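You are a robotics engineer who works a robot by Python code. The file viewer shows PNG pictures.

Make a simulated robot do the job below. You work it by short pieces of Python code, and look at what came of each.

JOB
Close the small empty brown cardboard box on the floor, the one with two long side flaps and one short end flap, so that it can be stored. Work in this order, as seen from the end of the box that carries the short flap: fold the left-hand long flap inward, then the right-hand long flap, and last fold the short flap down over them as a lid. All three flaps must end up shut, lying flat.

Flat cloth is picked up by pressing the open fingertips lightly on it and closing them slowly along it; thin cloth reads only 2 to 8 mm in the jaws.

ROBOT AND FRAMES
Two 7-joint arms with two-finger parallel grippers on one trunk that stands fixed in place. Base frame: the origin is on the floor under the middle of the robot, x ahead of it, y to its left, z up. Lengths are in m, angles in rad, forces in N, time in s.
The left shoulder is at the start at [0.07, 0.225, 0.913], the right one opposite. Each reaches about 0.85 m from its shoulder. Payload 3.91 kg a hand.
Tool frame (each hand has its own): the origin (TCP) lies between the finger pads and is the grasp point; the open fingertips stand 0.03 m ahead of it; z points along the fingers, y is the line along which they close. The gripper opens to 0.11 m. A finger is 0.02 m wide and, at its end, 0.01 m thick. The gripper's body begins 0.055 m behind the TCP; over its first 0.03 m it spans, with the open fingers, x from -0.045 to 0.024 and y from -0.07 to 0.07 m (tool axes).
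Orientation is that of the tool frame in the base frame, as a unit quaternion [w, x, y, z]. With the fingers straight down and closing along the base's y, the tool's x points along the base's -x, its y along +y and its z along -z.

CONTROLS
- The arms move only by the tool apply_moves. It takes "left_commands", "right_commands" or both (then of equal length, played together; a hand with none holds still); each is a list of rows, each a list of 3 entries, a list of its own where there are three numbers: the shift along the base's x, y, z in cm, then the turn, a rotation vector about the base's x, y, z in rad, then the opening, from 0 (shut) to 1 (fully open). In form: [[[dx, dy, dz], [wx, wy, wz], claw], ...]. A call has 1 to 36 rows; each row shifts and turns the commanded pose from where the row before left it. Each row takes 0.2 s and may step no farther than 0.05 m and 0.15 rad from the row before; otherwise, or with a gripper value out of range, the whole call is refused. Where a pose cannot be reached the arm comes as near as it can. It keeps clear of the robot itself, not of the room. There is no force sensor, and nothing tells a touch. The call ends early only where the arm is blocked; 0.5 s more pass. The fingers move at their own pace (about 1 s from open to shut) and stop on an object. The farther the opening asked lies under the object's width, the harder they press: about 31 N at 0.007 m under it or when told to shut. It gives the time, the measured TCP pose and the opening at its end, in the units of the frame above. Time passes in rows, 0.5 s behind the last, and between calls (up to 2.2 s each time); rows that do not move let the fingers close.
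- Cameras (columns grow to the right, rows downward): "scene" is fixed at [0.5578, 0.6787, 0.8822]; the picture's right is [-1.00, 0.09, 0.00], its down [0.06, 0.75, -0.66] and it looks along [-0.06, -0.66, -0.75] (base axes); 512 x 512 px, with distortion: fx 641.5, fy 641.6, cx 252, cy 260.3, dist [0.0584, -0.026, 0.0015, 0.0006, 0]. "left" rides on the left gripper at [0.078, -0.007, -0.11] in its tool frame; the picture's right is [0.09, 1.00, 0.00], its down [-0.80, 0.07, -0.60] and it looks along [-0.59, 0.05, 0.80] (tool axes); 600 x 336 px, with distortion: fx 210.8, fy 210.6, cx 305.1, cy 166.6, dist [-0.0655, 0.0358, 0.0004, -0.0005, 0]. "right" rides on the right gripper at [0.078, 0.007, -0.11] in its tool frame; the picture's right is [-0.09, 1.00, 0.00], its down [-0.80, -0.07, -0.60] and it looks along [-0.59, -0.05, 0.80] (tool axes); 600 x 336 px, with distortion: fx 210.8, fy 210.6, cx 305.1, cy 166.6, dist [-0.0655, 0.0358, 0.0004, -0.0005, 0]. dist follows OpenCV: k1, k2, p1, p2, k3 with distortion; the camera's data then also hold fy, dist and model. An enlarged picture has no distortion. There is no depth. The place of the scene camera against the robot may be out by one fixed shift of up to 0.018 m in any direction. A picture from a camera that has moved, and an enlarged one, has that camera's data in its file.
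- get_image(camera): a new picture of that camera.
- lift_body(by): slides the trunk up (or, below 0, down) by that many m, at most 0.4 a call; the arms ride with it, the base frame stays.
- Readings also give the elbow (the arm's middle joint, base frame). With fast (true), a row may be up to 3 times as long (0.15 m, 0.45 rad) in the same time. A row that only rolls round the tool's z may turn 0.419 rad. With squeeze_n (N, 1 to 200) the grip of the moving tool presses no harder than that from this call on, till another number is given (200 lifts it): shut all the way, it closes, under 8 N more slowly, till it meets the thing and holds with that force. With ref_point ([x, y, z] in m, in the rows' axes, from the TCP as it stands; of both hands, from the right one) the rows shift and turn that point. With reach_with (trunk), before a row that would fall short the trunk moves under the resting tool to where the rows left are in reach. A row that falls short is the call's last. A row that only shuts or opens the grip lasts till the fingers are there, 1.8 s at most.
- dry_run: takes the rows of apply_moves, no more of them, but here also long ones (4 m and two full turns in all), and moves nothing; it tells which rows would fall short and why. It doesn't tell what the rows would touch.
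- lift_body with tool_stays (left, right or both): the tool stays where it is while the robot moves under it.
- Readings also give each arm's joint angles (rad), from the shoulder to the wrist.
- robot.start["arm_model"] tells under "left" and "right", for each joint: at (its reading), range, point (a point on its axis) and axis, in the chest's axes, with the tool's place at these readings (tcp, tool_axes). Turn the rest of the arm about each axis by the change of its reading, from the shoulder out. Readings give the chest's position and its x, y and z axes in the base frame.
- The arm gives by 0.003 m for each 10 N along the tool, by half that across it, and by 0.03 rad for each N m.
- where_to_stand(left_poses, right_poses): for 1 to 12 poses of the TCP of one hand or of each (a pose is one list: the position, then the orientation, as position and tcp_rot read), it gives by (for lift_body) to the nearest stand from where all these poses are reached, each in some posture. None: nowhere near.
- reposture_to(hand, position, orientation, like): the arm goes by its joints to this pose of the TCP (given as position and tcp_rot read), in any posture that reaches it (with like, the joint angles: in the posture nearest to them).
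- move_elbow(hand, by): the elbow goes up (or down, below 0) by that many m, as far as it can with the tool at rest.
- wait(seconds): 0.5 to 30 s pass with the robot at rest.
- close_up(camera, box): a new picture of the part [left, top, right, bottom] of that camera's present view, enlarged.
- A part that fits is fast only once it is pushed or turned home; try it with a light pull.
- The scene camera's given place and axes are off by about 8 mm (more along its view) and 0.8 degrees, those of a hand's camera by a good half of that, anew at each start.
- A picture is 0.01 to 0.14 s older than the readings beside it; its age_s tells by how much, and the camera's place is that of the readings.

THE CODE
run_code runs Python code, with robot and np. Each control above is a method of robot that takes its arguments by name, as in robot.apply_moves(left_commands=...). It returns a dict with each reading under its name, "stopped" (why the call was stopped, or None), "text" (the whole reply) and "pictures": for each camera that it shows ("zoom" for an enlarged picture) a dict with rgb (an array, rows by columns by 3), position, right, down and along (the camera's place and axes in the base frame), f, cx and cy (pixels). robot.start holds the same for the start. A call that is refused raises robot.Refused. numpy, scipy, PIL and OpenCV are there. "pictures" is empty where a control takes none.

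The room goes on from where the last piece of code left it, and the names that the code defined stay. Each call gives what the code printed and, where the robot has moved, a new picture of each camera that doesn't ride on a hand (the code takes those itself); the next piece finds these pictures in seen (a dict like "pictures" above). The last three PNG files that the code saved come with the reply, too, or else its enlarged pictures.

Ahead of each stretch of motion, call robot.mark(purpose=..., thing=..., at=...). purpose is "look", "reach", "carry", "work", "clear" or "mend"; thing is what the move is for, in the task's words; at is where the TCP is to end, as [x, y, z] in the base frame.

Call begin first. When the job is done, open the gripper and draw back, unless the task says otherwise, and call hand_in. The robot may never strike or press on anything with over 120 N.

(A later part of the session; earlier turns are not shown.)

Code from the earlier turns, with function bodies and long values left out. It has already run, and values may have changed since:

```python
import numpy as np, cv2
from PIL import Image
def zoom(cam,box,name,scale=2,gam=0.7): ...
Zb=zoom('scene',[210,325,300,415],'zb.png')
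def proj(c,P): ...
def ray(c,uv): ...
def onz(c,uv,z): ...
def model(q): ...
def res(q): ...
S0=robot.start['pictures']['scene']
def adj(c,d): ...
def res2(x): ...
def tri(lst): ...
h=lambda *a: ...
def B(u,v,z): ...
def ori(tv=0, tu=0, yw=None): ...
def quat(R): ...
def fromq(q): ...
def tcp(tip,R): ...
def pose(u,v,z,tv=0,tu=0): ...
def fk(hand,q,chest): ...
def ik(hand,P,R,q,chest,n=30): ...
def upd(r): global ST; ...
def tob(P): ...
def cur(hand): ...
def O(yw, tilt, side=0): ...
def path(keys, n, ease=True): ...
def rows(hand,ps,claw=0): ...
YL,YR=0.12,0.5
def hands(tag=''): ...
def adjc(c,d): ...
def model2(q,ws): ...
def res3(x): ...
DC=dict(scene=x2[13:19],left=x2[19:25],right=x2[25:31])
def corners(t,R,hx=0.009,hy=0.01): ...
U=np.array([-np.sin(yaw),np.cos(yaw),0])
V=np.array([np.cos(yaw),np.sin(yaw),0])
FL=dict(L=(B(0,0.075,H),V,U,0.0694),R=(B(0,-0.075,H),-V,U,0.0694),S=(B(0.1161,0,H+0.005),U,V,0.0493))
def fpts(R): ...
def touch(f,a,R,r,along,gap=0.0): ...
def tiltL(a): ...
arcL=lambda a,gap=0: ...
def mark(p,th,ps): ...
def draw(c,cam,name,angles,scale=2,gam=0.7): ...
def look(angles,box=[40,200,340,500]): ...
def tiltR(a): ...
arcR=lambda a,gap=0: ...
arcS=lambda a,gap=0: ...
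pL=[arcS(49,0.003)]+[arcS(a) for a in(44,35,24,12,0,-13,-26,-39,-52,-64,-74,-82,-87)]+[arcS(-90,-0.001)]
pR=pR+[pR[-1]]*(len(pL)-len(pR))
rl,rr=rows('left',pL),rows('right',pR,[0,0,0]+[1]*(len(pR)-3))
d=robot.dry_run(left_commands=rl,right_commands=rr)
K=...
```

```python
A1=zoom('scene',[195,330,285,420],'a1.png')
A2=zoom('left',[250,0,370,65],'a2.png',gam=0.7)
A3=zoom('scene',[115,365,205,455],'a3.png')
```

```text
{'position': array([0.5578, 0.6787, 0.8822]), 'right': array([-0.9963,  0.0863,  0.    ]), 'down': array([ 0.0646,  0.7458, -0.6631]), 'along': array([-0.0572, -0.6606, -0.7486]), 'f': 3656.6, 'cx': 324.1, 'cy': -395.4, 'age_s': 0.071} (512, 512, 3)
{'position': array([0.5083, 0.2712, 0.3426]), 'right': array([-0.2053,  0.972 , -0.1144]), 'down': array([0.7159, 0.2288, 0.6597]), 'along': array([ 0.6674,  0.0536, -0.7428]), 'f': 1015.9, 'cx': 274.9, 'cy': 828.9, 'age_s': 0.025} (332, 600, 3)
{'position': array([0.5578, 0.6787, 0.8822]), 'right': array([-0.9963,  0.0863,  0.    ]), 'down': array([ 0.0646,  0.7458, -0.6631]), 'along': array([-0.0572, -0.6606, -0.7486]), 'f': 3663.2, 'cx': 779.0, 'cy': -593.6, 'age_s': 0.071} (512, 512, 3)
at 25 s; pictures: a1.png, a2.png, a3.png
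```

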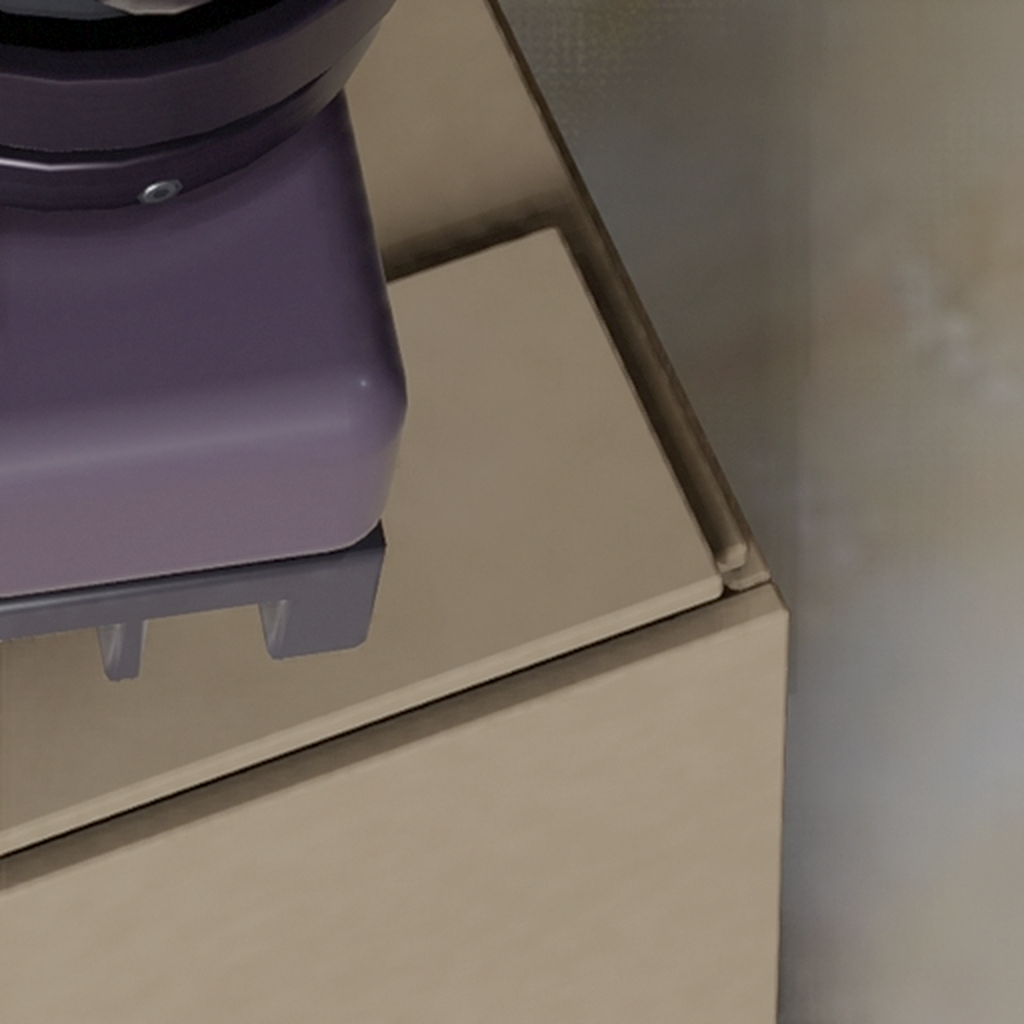

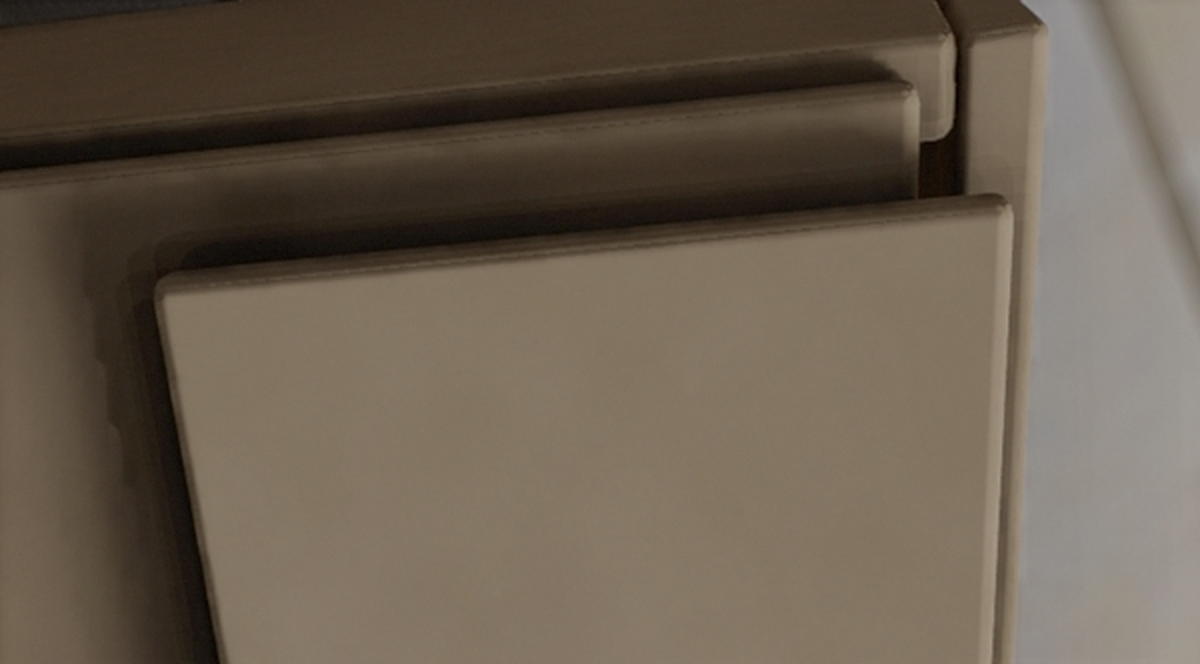

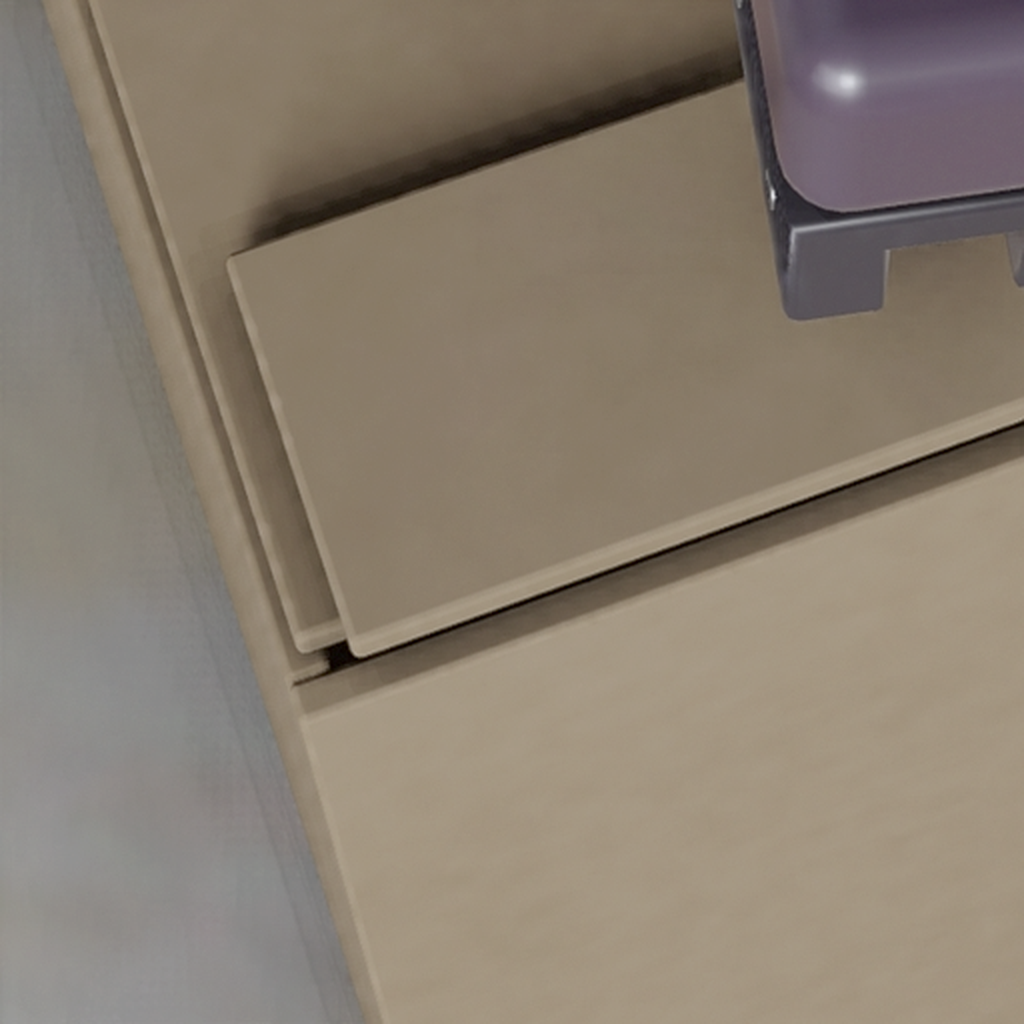

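```python
pL=path([cur('left'),(B(0.088,-0.005,0.24),O(YL,8,-6)),(B(0.115,-0.05,0.29),O(YL,16,-4)),(B(0.16,-0.13,0.32),O(YL,24,0))],9)
rl=rows('left',pL,[0,0]+[1]*7)
d=robot.dry_run(left_commands=rl);print(d['text'])
if 'every row is in reach' in d['text']:
    mark('clear','closed box',pL[-1])
    r=robot.apply_moves(left_commands=rl);upd(r)
    A1=zoom('scene',[60,220,340,500],'a1.png')
    now=robot.get_image(camera='scene')['pictures']['scene']
    Image.fromarray(np.hstack([S0['rgb'],now['rgb'],np.clip(3*np.abs(S0['rgb'].astype(int)-now['rgb']),0,255).astype(np.uint8)])).save('cmp.png')
    A2=zoom('left',[60,0,330,200],'a2.png',gam=0.6)
```

```text
left hand would fall short: row 3, 4, 5, 6, 7, 8, 9 (row 3: the arm would meet the robot's body; short by 0.02 m and 0.035 rad; another posture of the arm reaches the last pose; with reach_with the robot looks for a place from which the rows are in reach)
at 25 s; pictures: scene
```

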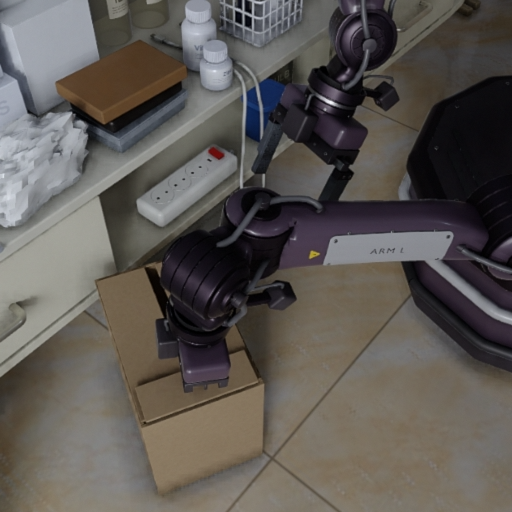

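```python
cands={
'a':[(B(0.088,0.0,0.24),O(YL,14,-6)),(B(0.115,-0.02,0.29),O(YL,26,-6)),(B(0.16,-0.08,0.32),O(YL,36,-6))],
'b':[(B(0.09,0.003,0.24),O(YL,10,-6)),(B(0.125,0.005,0.29),O(YL,18,-6)),(B(0.19,-0.02,0.32),O(YL,26,-6))],
'c':[(B(0.09,-0.005,0.24),O(YL,12,-6)),(B(0.135,-0.03,0.29),O(YL,22,-6)),(B(0.20,-0.10,0.32),O(YL,32,-6))],
}
P_={}
for k,v in cands.items():
    P_[k]=path([cur('left')]+v,9);print(k,robot.dry_run(left_commands=rows('left',P_[k],[0,0]+[1]*7))['text'])
```

```text
a every row is in reach
b every row is in reach
c every row is in reach
at 25 s; pictures: scene
```

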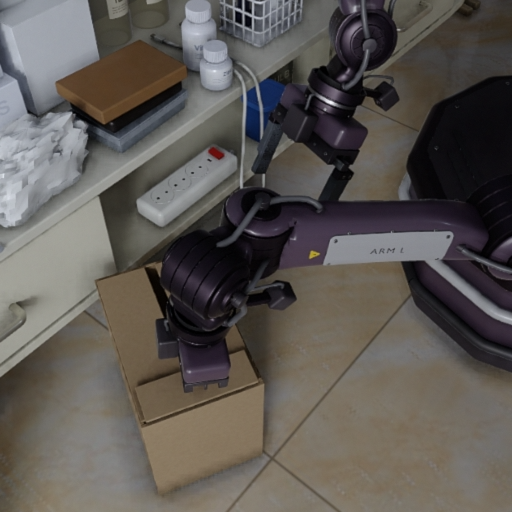

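```python
pL=P_['c'];mark('clear','closed box',pL[-1])
r=robot.apply_moves(left_commands=rows('left',pL,[0,0]+[1]*7));upd(r)
A1=zoom('scene',[60,220,340,500],'a1.png')
now=robot.get_image(camera='scene')['pictures']['scene']
Image.fromarray(np.hstack([S0['rgb'],now['rgb'],np.clip(3*np.abs(S0['rgb'].astype(int)-now['rgb']),0,255).astype(np.uint8)])).save('cmp.png')
A2=zoom('left',[60,0,330,200],'a2.png',gam=0.6)
```

```text
stopped: None | t 27.4
left tip uvz [ 0.2039 -0.1004  0.3194] q [ 0.05 -0.13  0.35  2.17  0.82 -1.69 -1.03] elbow [0.1033, 0.1938, 0.3403] w 0.11
right tip uvz [-0.061  -0.1798  0.3178] q [ 1.48  0.2  -1.64  1.75 -1.25 -0.48  2.54] elbow [0.3677, -0.26, 0.6105] w 0.1101
chest [0.0038, 0.0001, 0.6392]
{'position': array([0.5578, 0.6787, 0.8822]), 'right': array([-0.9963,  0.0863,  0.    ]), 'down': array([ 0.0646,  0.7458, -0.6631]), 'along': array([-0.0572, -0.6606, -0.7486]), 'f': 1177.1, 'cx': 350.6, 'cy': 75.0, 'age_s': 0.047} (512, 512, 3)
{'position': array([0.3299, 0.3442, 0.3968]), 'right': array([-0.1912,  0.9706, -0.1465]), 'down': array([0.3422, 0.2057, 0.9168]), 'along': array([ 0.9199,  0.1252, -0.3714]), 'f': 339.7, 'cx': 480.4, 'cy': 277.2, 'age_s': 0.034} (332, 600, 3)
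at 27 s; pictures: scene, a1.png, cmp.png, a2.png
```

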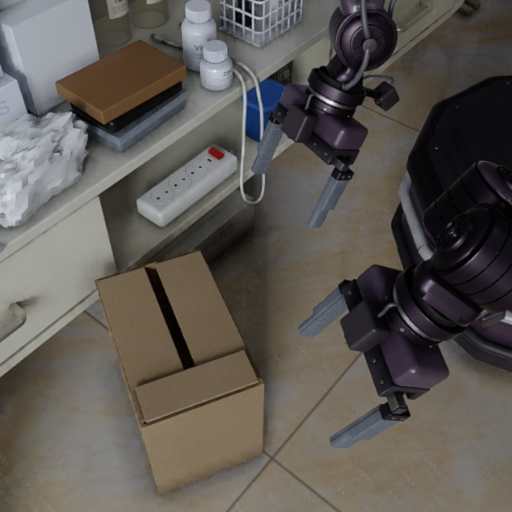

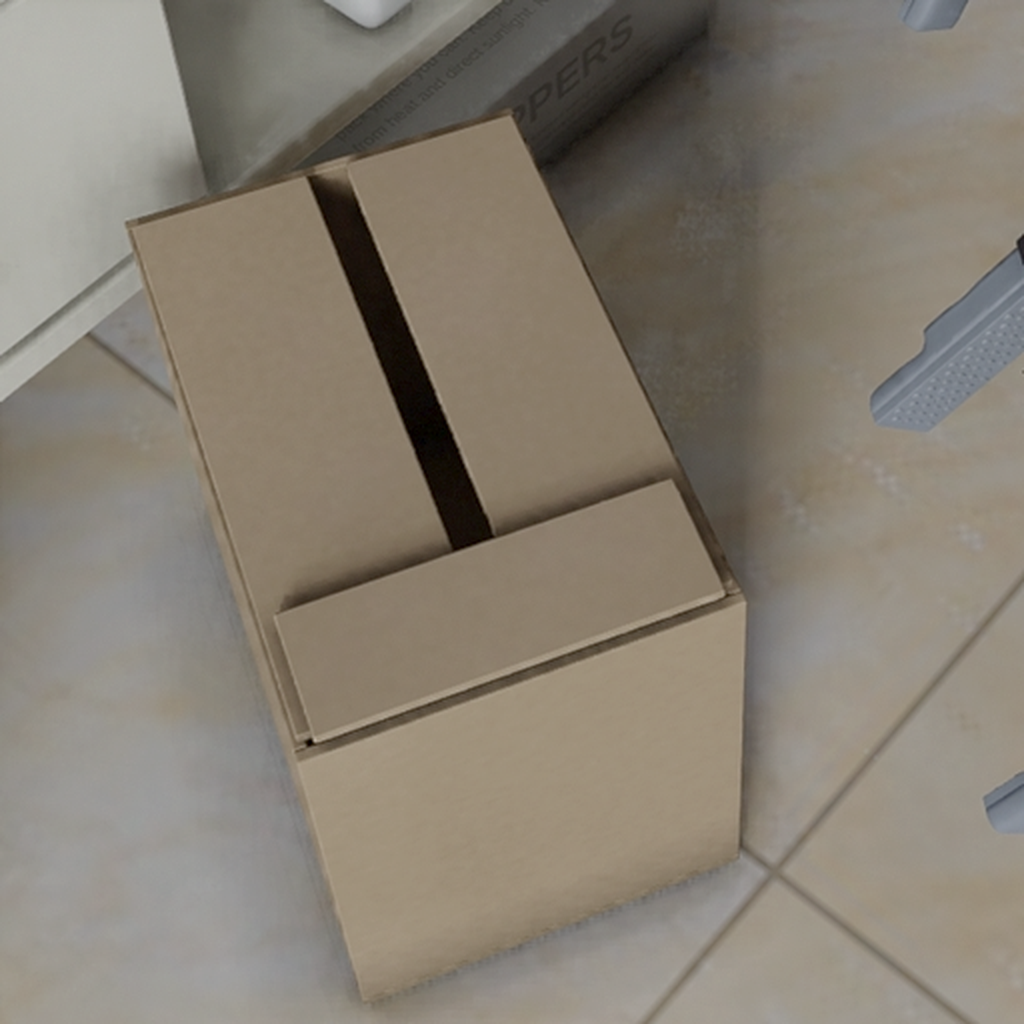

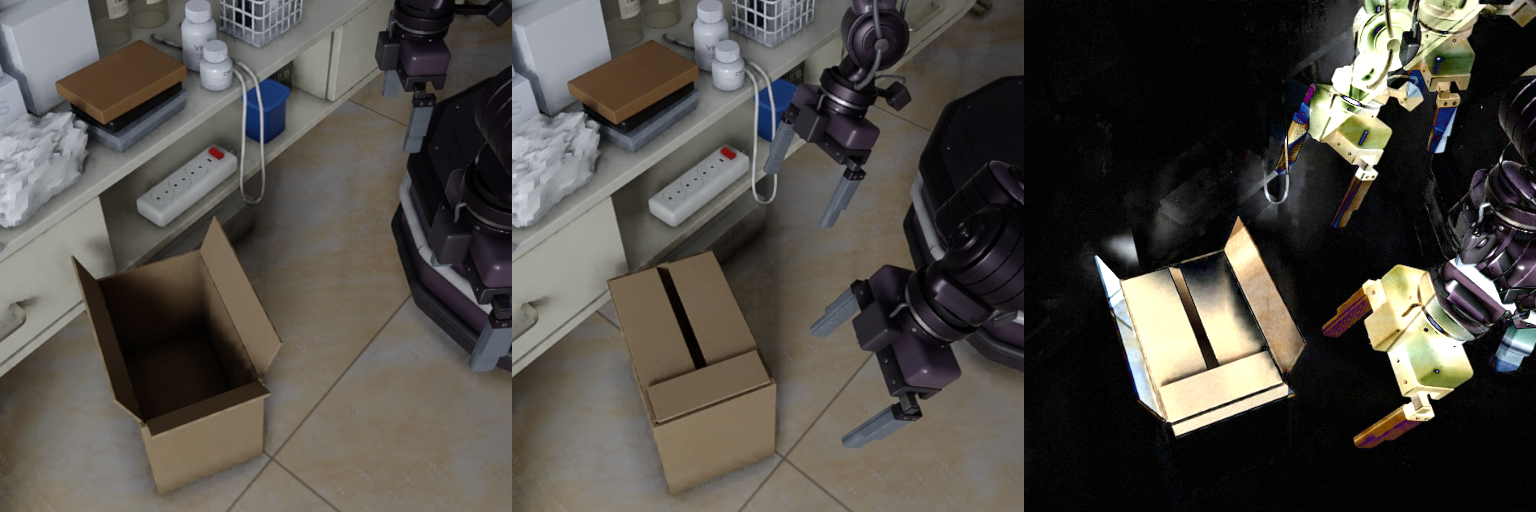

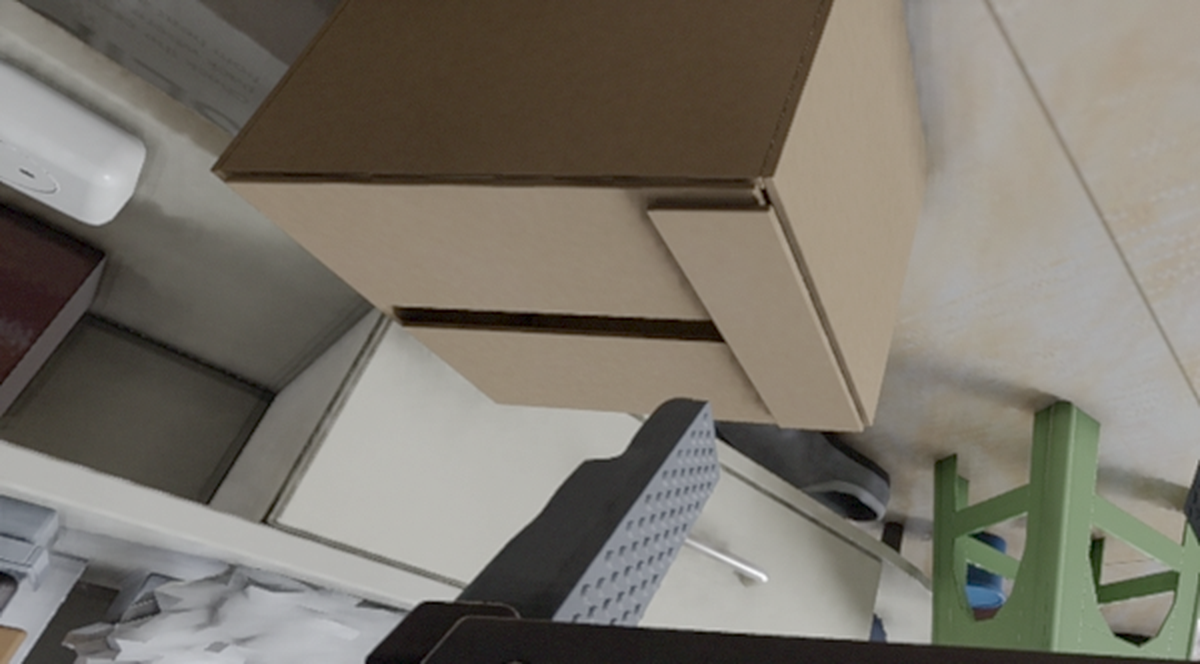

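Request:
hand_in()

```text
Handed in.
```

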